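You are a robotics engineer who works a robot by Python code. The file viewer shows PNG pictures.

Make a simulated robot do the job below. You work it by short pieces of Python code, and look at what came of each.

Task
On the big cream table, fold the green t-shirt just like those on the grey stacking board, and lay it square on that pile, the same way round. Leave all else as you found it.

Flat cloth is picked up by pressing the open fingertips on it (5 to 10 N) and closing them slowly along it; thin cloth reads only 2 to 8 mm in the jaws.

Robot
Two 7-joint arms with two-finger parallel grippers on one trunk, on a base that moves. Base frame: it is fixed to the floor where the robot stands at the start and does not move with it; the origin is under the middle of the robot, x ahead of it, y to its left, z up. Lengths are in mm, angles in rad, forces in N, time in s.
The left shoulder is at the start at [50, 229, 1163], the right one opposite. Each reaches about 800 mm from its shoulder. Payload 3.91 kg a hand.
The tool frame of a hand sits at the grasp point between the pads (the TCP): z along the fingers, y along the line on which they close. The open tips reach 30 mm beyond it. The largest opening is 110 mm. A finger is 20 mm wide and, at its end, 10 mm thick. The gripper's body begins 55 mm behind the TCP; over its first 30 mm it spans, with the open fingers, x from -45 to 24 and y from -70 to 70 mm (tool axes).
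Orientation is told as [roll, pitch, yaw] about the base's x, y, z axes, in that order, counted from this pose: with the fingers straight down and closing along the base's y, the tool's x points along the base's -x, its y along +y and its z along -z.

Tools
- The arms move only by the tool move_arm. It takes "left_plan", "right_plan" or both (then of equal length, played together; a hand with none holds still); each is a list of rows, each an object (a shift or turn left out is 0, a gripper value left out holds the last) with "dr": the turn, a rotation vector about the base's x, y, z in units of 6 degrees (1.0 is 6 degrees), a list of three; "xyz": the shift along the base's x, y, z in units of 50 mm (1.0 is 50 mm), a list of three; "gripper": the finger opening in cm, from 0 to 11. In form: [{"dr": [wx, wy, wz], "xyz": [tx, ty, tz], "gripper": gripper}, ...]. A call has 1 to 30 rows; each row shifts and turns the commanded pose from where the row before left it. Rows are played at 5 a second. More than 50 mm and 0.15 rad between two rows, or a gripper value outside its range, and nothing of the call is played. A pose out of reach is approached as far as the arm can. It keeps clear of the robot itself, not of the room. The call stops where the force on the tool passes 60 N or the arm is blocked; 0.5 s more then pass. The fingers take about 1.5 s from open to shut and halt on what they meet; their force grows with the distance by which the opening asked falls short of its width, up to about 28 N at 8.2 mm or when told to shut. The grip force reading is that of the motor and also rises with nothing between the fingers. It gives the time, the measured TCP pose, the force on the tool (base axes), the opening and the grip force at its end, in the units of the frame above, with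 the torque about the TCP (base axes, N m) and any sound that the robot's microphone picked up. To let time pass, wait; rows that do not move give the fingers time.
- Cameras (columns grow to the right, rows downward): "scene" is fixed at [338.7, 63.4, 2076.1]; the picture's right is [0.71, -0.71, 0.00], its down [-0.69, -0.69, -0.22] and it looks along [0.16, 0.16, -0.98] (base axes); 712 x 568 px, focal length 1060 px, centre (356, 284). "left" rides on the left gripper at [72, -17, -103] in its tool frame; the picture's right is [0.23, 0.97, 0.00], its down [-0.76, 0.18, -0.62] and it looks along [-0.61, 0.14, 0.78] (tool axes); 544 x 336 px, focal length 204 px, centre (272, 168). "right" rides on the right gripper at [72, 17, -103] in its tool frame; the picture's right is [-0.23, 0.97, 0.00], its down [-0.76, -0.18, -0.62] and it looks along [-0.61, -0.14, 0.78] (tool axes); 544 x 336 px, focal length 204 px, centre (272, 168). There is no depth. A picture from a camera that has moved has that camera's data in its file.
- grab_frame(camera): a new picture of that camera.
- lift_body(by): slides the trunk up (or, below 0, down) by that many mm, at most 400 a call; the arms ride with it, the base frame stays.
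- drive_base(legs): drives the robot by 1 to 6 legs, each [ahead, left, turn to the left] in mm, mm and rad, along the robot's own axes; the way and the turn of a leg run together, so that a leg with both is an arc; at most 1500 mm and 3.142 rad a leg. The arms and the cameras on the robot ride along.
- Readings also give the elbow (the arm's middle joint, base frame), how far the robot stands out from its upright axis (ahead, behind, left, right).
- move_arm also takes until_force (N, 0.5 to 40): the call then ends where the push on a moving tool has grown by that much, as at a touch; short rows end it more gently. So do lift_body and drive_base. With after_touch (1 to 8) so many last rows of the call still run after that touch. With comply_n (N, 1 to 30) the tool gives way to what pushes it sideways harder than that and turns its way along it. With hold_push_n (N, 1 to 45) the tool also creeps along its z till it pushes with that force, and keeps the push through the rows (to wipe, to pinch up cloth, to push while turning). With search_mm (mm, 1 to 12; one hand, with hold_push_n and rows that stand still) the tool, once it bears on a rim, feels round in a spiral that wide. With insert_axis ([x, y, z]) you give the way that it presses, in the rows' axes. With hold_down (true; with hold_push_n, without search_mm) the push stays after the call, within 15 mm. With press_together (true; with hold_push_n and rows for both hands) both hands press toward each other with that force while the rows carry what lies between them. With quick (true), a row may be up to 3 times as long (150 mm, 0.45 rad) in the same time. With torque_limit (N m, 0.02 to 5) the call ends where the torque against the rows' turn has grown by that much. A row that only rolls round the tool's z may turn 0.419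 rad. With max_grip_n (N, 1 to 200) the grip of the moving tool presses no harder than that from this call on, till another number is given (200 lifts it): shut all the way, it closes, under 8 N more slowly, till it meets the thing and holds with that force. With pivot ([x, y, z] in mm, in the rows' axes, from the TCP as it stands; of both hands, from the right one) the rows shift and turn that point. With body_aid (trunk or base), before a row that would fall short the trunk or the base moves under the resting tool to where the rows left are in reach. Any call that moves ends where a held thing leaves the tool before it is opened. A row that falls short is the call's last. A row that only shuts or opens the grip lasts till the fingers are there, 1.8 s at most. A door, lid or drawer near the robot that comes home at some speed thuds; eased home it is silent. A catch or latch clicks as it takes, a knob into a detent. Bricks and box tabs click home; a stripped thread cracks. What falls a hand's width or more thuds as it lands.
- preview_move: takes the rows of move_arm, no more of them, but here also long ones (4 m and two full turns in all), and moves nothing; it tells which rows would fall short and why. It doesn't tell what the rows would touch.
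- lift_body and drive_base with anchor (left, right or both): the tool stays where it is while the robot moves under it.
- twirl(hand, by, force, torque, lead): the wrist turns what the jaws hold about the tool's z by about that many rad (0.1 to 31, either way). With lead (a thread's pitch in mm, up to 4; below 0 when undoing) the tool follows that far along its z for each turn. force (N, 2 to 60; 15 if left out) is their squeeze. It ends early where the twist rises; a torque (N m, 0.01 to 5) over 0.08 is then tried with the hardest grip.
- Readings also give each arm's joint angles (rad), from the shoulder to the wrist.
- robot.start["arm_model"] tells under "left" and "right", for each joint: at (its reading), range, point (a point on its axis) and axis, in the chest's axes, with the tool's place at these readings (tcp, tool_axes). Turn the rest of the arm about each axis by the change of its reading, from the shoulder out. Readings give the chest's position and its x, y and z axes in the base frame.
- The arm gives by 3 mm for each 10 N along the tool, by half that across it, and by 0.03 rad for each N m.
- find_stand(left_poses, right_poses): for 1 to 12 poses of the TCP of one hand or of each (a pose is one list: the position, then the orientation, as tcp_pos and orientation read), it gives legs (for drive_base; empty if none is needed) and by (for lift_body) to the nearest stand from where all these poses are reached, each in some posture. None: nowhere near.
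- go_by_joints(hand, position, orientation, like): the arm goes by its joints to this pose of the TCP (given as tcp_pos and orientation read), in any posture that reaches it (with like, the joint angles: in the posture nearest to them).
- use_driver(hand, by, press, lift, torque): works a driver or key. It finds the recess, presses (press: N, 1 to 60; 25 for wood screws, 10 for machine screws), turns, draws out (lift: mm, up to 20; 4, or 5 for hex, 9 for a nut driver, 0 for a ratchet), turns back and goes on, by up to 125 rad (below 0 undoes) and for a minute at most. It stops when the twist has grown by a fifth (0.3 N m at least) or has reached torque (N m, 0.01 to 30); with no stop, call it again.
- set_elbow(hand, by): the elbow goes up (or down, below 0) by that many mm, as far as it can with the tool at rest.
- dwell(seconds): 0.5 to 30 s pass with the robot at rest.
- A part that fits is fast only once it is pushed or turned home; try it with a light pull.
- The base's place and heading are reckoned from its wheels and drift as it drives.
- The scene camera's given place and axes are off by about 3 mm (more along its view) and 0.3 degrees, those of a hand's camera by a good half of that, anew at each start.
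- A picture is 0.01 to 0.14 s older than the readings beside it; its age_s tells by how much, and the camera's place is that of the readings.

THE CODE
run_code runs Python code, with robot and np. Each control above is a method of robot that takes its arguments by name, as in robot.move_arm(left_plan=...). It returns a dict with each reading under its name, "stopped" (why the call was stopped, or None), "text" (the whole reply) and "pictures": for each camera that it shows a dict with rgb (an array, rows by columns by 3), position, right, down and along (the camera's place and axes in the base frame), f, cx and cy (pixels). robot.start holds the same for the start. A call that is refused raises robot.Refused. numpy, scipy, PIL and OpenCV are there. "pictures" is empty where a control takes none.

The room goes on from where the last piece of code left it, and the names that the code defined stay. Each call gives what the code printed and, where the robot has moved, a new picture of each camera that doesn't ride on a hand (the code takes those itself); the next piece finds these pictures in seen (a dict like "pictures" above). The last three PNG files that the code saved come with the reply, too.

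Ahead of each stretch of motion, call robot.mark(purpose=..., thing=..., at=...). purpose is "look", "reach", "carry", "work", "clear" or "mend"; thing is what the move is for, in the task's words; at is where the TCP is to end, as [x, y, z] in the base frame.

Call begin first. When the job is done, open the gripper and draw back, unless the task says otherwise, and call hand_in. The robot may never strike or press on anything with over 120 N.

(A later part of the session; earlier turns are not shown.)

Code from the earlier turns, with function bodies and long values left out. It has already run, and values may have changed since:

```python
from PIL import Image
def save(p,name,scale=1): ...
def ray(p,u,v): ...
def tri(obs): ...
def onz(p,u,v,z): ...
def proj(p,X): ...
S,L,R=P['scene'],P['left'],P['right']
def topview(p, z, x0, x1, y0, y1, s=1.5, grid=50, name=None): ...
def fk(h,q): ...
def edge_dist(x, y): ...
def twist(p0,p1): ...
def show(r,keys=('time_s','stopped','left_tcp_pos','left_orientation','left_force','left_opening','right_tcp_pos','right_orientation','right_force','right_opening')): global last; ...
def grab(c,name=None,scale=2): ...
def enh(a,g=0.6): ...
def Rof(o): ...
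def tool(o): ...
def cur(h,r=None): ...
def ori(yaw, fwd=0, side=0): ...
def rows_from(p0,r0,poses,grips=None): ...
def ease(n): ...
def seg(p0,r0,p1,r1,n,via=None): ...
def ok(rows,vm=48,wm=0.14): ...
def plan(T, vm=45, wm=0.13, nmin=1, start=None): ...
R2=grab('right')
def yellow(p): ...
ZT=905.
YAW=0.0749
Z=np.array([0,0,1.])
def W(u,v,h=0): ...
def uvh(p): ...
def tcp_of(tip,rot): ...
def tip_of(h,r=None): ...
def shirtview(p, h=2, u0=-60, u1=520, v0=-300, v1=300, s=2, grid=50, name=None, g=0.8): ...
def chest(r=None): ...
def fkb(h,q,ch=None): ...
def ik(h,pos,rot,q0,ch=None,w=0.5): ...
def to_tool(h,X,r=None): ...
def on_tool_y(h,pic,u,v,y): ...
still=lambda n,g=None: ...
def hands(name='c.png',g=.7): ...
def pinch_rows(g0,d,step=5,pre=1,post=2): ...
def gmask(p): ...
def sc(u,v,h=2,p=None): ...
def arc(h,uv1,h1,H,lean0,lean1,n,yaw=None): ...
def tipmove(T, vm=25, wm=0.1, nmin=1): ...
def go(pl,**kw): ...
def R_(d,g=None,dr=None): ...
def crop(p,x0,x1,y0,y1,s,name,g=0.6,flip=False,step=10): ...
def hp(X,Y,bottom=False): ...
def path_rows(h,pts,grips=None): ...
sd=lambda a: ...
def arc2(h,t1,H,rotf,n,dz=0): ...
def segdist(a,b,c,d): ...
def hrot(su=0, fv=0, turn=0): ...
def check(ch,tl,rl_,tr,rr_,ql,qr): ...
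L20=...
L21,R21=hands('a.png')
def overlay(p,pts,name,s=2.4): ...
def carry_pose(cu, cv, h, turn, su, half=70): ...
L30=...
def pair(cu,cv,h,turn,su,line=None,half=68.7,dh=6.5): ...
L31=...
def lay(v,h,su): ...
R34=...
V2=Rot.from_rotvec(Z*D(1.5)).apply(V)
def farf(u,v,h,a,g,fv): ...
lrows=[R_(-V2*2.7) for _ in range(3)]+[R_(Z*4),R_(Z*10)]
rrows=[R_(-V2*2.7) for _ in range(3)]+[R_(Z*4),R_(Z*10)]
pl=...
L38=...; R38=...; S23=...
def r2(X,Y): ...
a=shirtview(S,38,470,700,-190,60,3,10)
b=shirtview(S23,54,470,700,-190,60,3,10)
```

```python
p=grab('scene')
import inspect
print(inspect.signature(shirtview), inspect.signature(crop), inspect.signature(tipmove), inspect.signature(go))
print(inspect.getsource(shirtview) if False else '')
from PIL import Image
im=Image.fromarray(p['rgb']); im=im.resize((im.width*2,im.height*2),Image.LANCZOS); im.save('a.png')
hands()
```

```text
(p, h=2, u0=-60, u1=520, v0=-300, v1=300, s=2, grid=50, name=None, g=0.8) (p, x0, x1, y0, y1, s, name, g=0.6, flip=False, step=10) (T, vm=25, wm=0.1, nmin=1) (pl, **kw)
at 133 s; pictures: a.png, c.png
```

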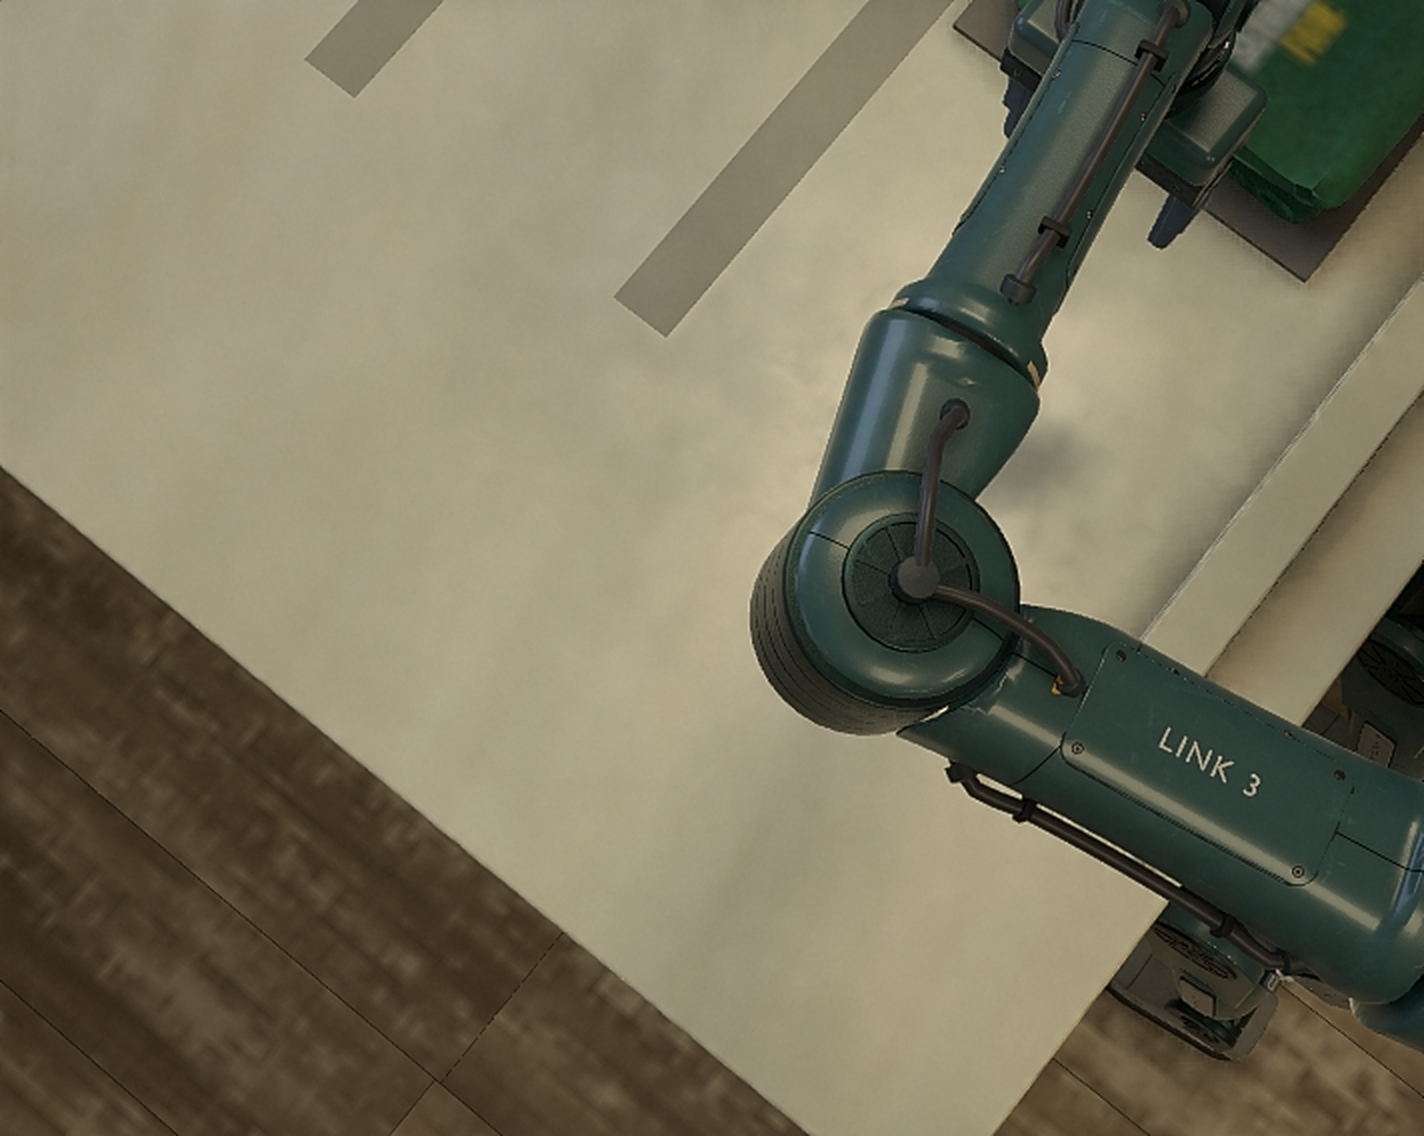

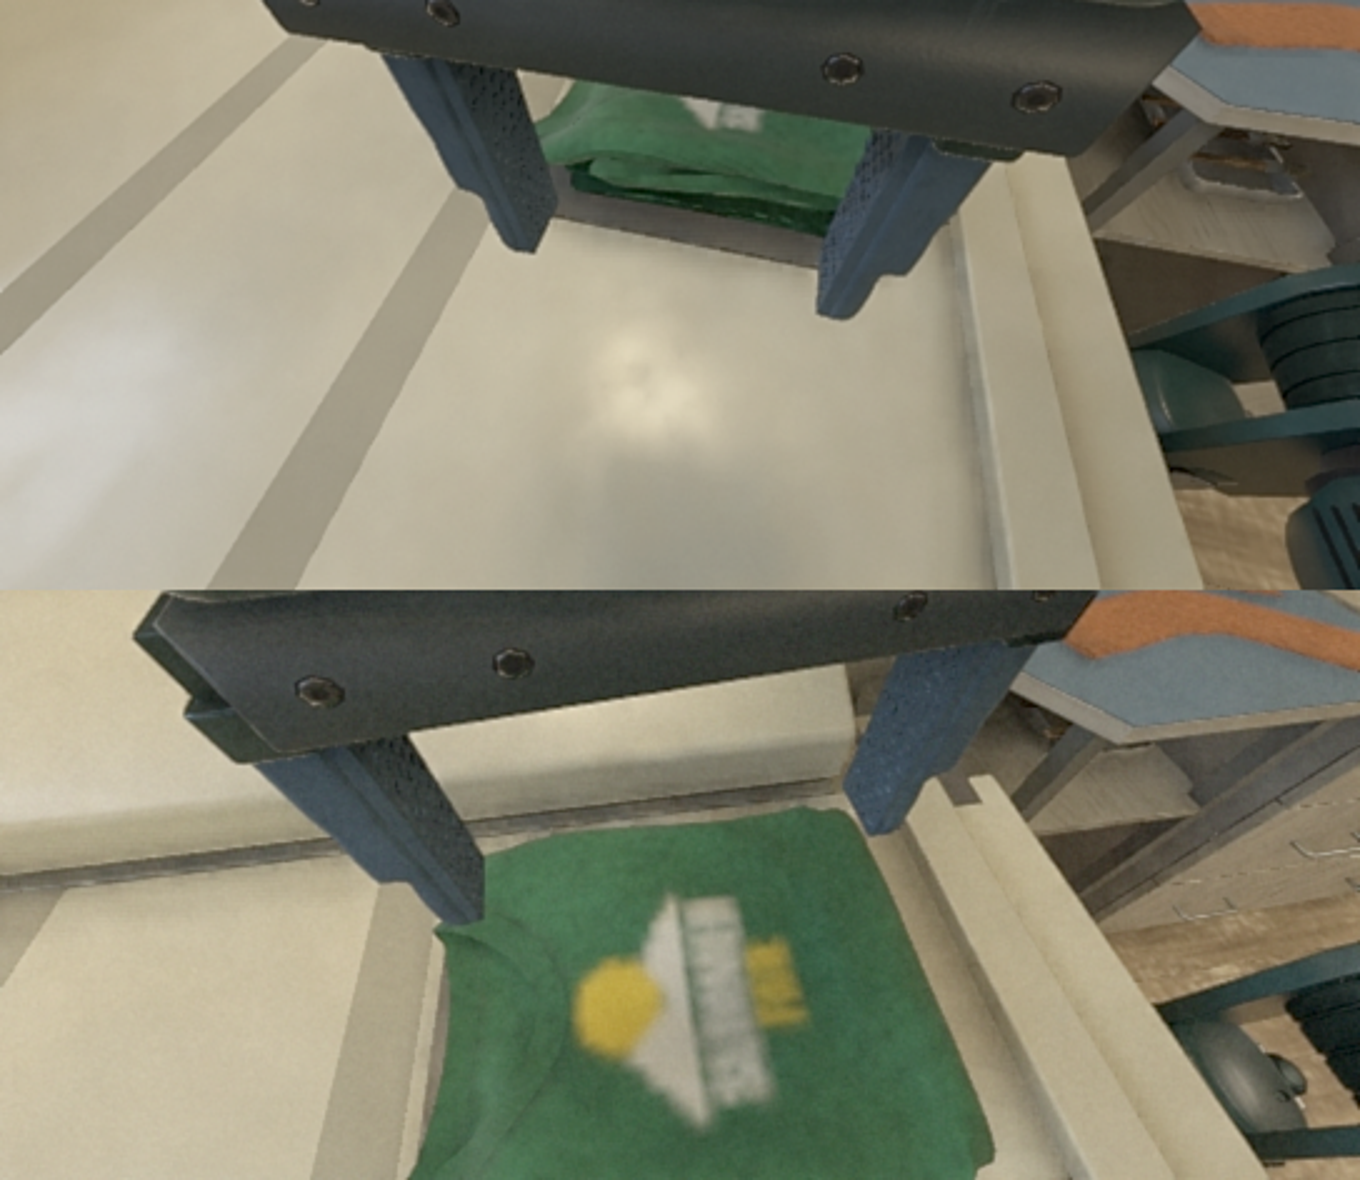

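```python
def lin(d,n,g):
    s=np.linspace(0,1,n+1); s=3*s**2-2*s**3
    return [{'xyz':list(np.array(d)*(s[i+1]-s[i])/50),'dr':[0,0,0],'gripper':g} for i in range(n)]
dl=np.array([-170,-60,20.]); dr_=np.array([70,-120,30.])
pl=dict(left_plan=lin(dl,8,11),right_plan=lin(dr_,8,11))
r=robot.preview_move(**pl); print(r['text'])
```

```text
every row is in reach
at 133 s; pictures: scene
```

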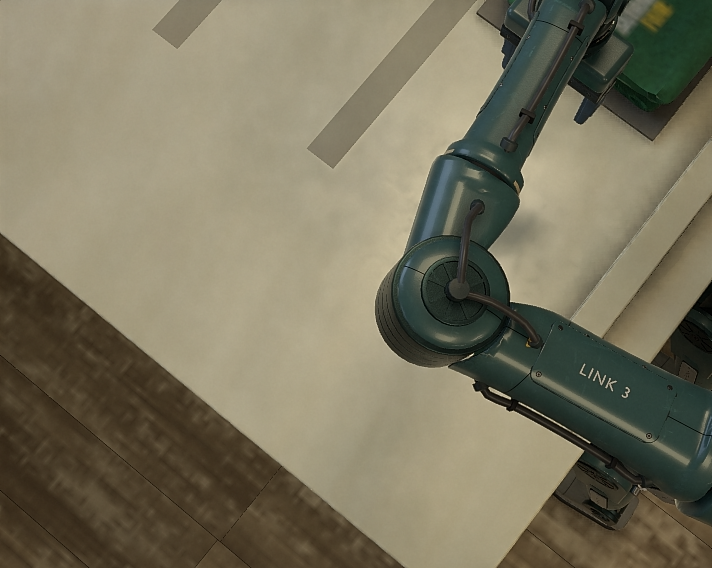

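```python
dl=np.array([-170,-60,20.]); dr_=np.array([15,-110,40.])
pl=dict(left_plan=lin(dl,8,11),right_plan=lin(dr_,8,11))
r=robot.preview_move(**pl); print(r['text'])
if 'every row is in reach' in r['text']:
    robot.mark(purpose='clear',thing='green t-shirt on the pile',at=[990,153,1160])
    r=robot.move_arm(**pl); print(r['text'])
    p=grab('scene')
    im=Image.fromarray(p['rgb'][0:200,440:712]); im=im.resize((im.width*5,im.height*5),Image.LANCZOS); im.save('a.png')
    p0=robot.start['pictures']['scene']
    im=Image.fromarray(p0['rgb'][0:200,440:712]); im=im.resize((im.width*5,im.height*5),Image.LANCZOS); im.save('b.png')
    hands()
```

```text
every row is in reach
time_s: 135.4
left_tcp_pos: [607.7, 168.5, 1124.6]
left_orientation: [0.001, 0.0, 0.077]
left_force: [0.3, -0.2, 0.0]
left_torque: [0.02, 0.05, 0.0]
left_opening: 109.5
left_grip_force: 0.1
left_joint angles: [1.813, 0.878, -1.688, 2.121, 1.737, -1.55, -0.349]
left_elbow: [342.9, 26.0, 1317.9]
right_tcp_pos: [990.2, 152.6, 1160.3]
right_orientation: [-0.002, -0.003, 0.171]
right_force: [0.0, -0.2, 0.0]
right_torque: [0.03, -0.02, 0.01]
right_opening: 109.9
right_grip_force: 0.1
right_joint angles: [1.621, 0.995, -1.309, 2.281, -1.347, 1.784, -0.344]
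right_elbow: [1274.0, 82.9, 1283.0]
left joints allow a turn about the tool's z of: [2.618, -3.316]
right joints allow a turn about the tool's z of: [3.316, -2.618]
trunk travel left (down, up): [-488.0, 15.0]
robot x, y, heading: [814.2, -190.9, 1.655]
stands out: [440.0, 300.0, 520.0, 540.0]
chest position: [817.9, -191.3, 1268.7]
chest axes: [[-0.086, 0.9963, -0.0001], [-0.9963, -0.086, 0.0], [0.0, 0.0001, 1.0]]
at 135 s; pictures: scene, a.png, b.png, c.png
```

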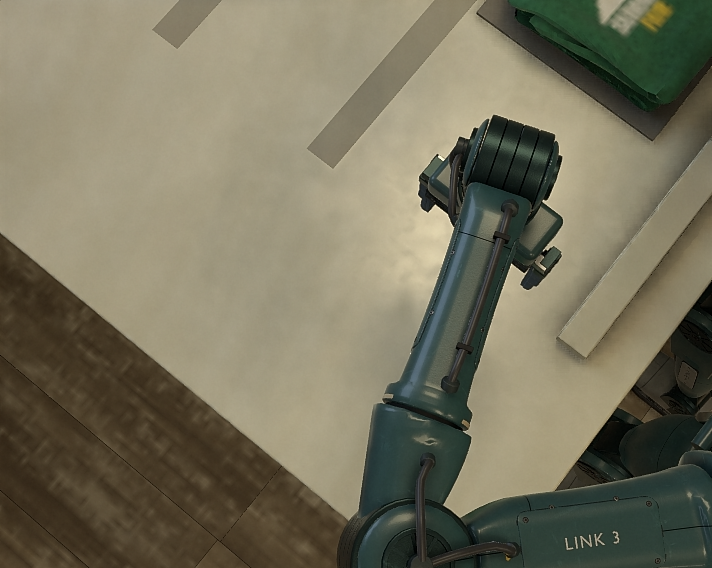

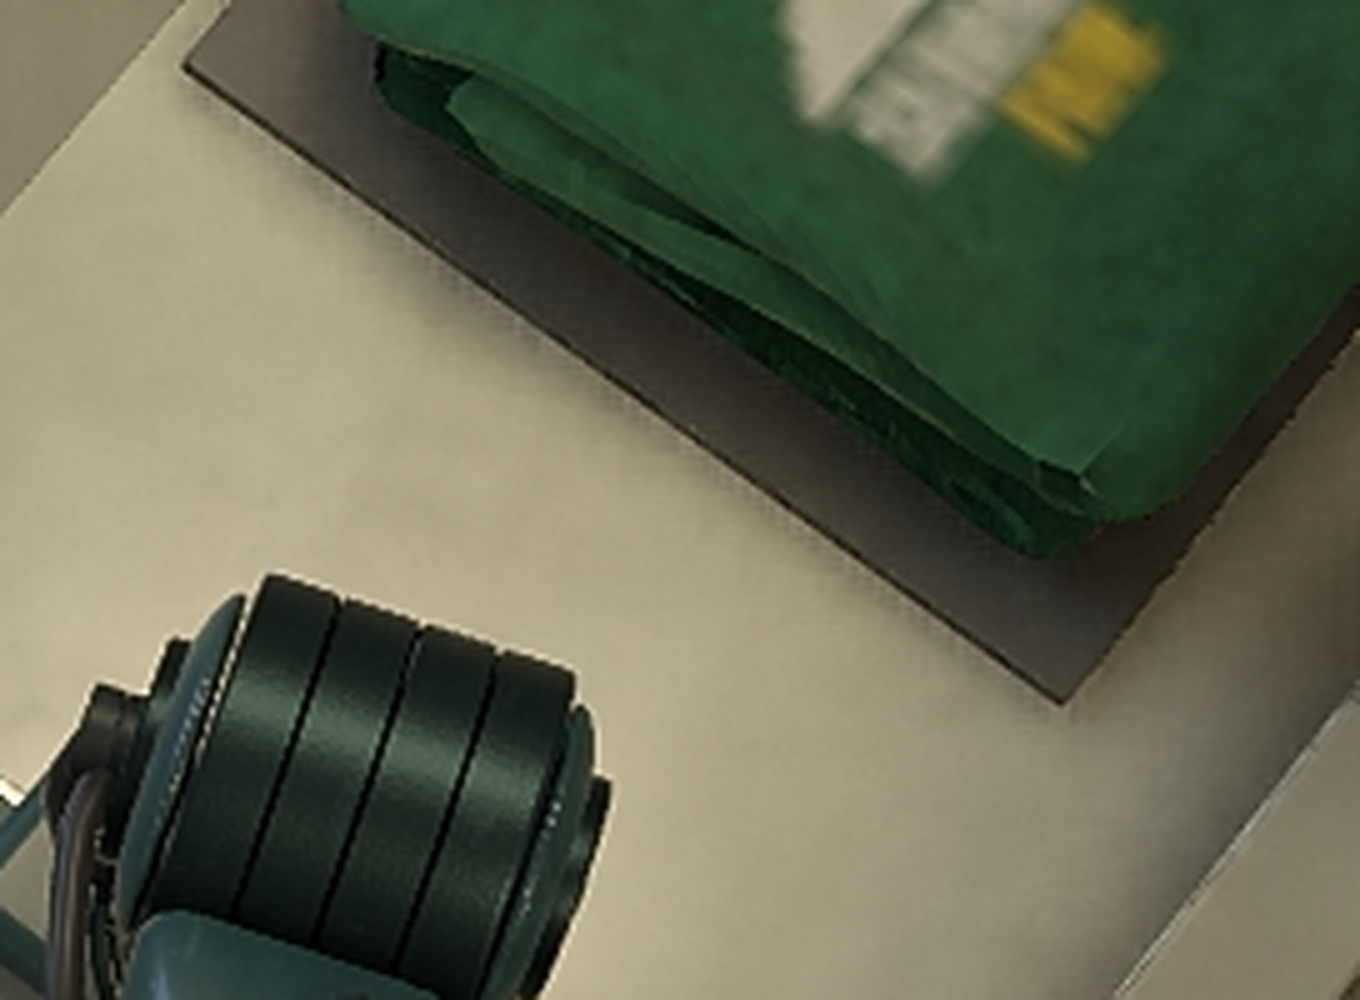

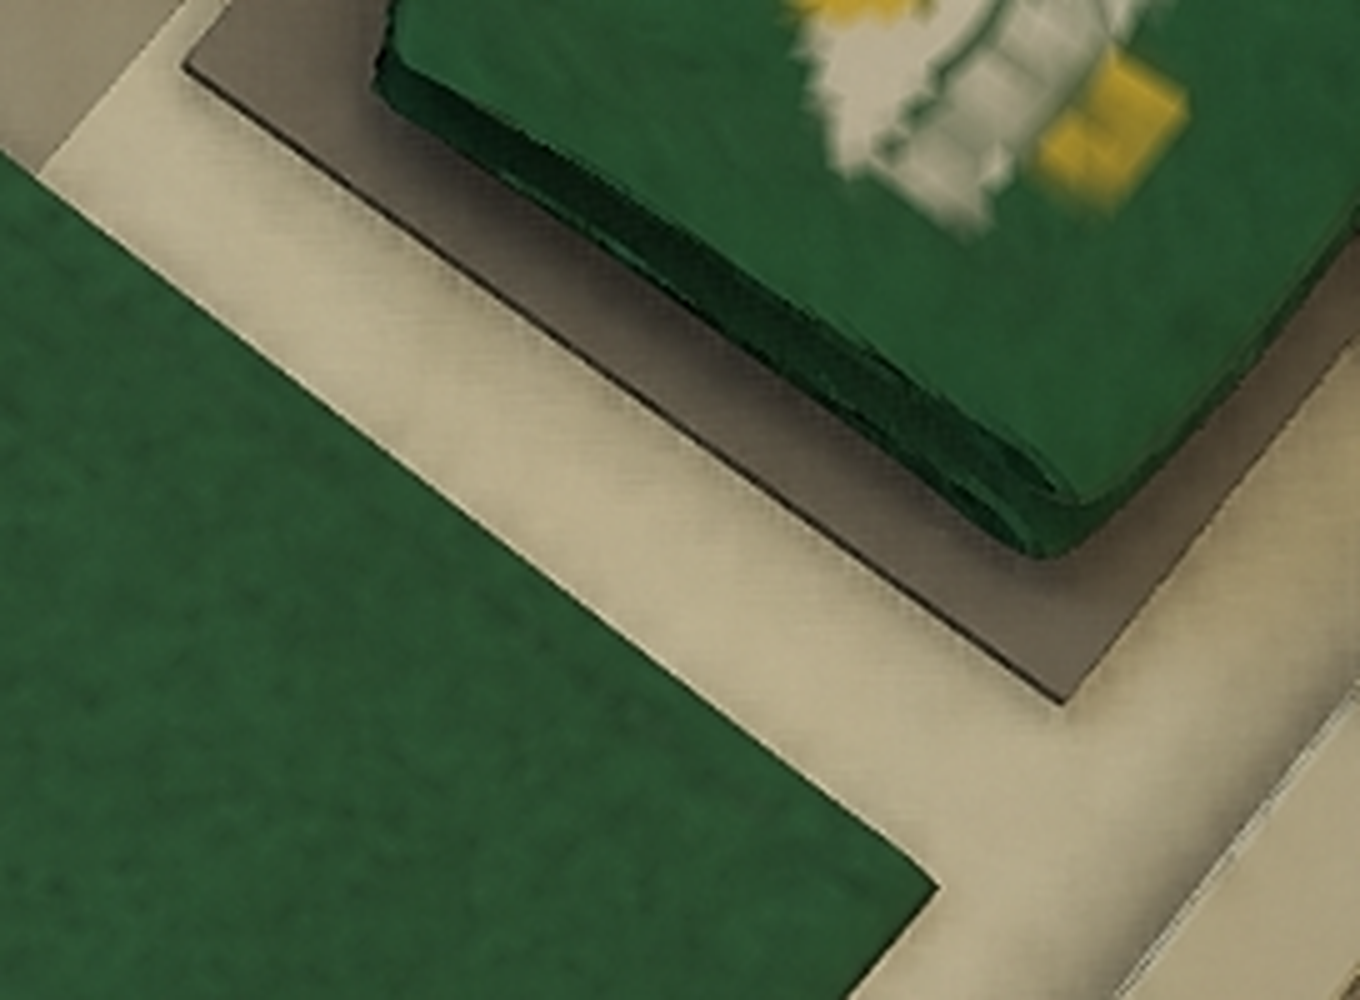

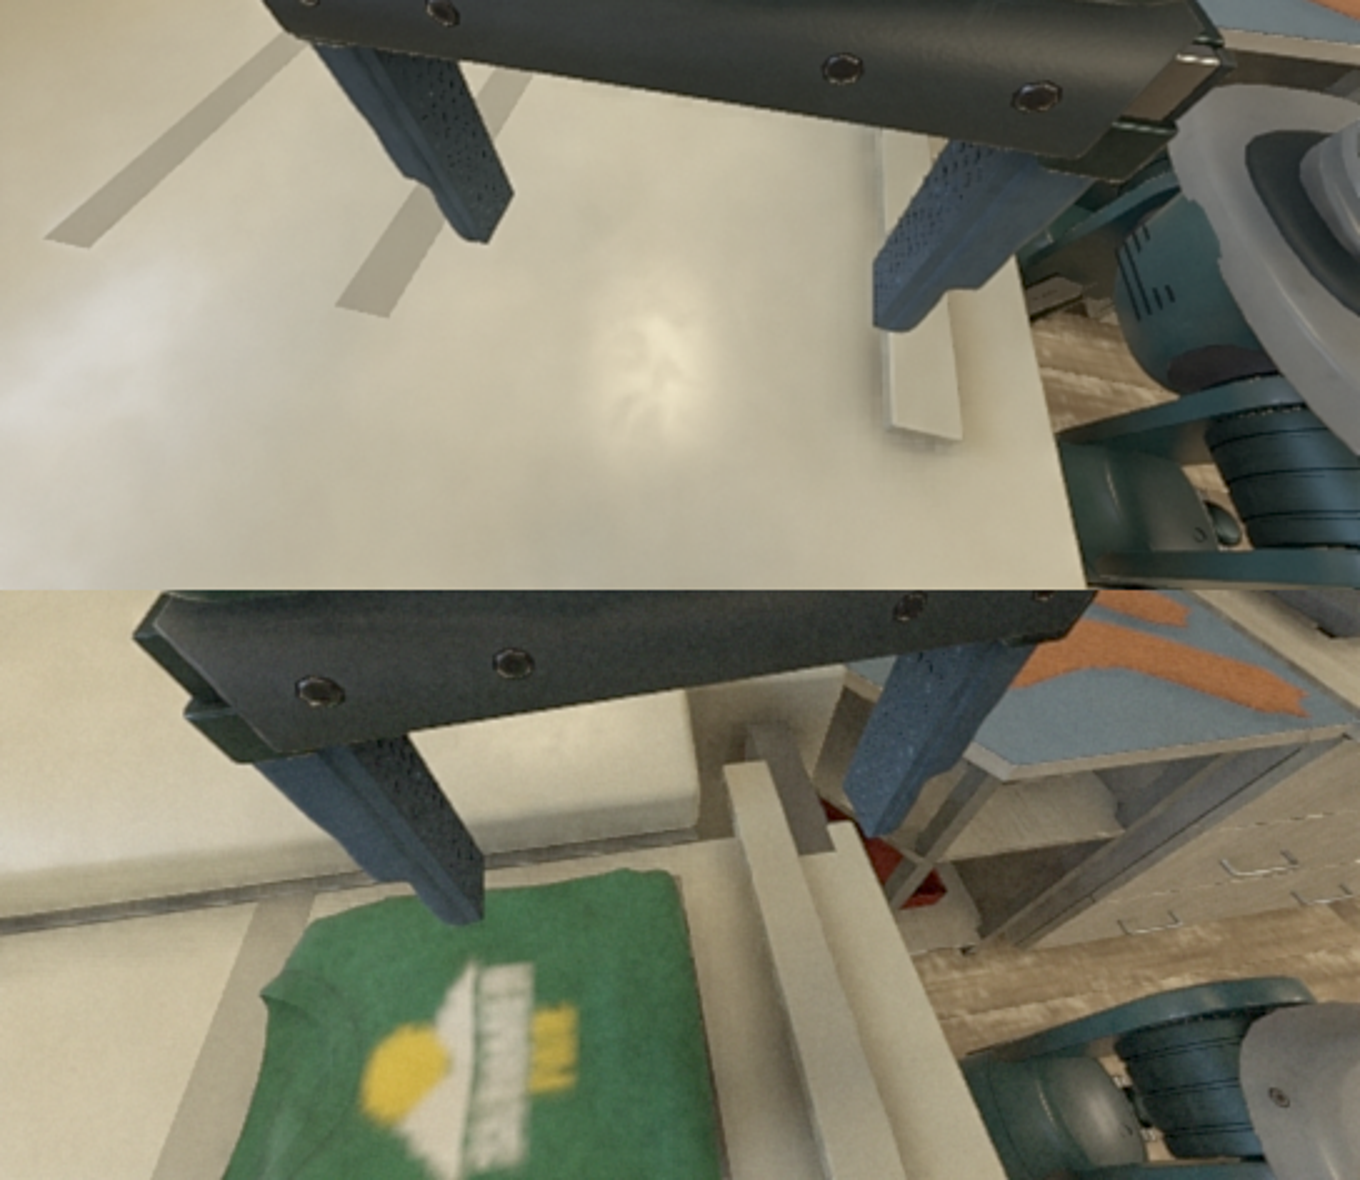

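Request:
hand_in()

```text
Handed in.
```

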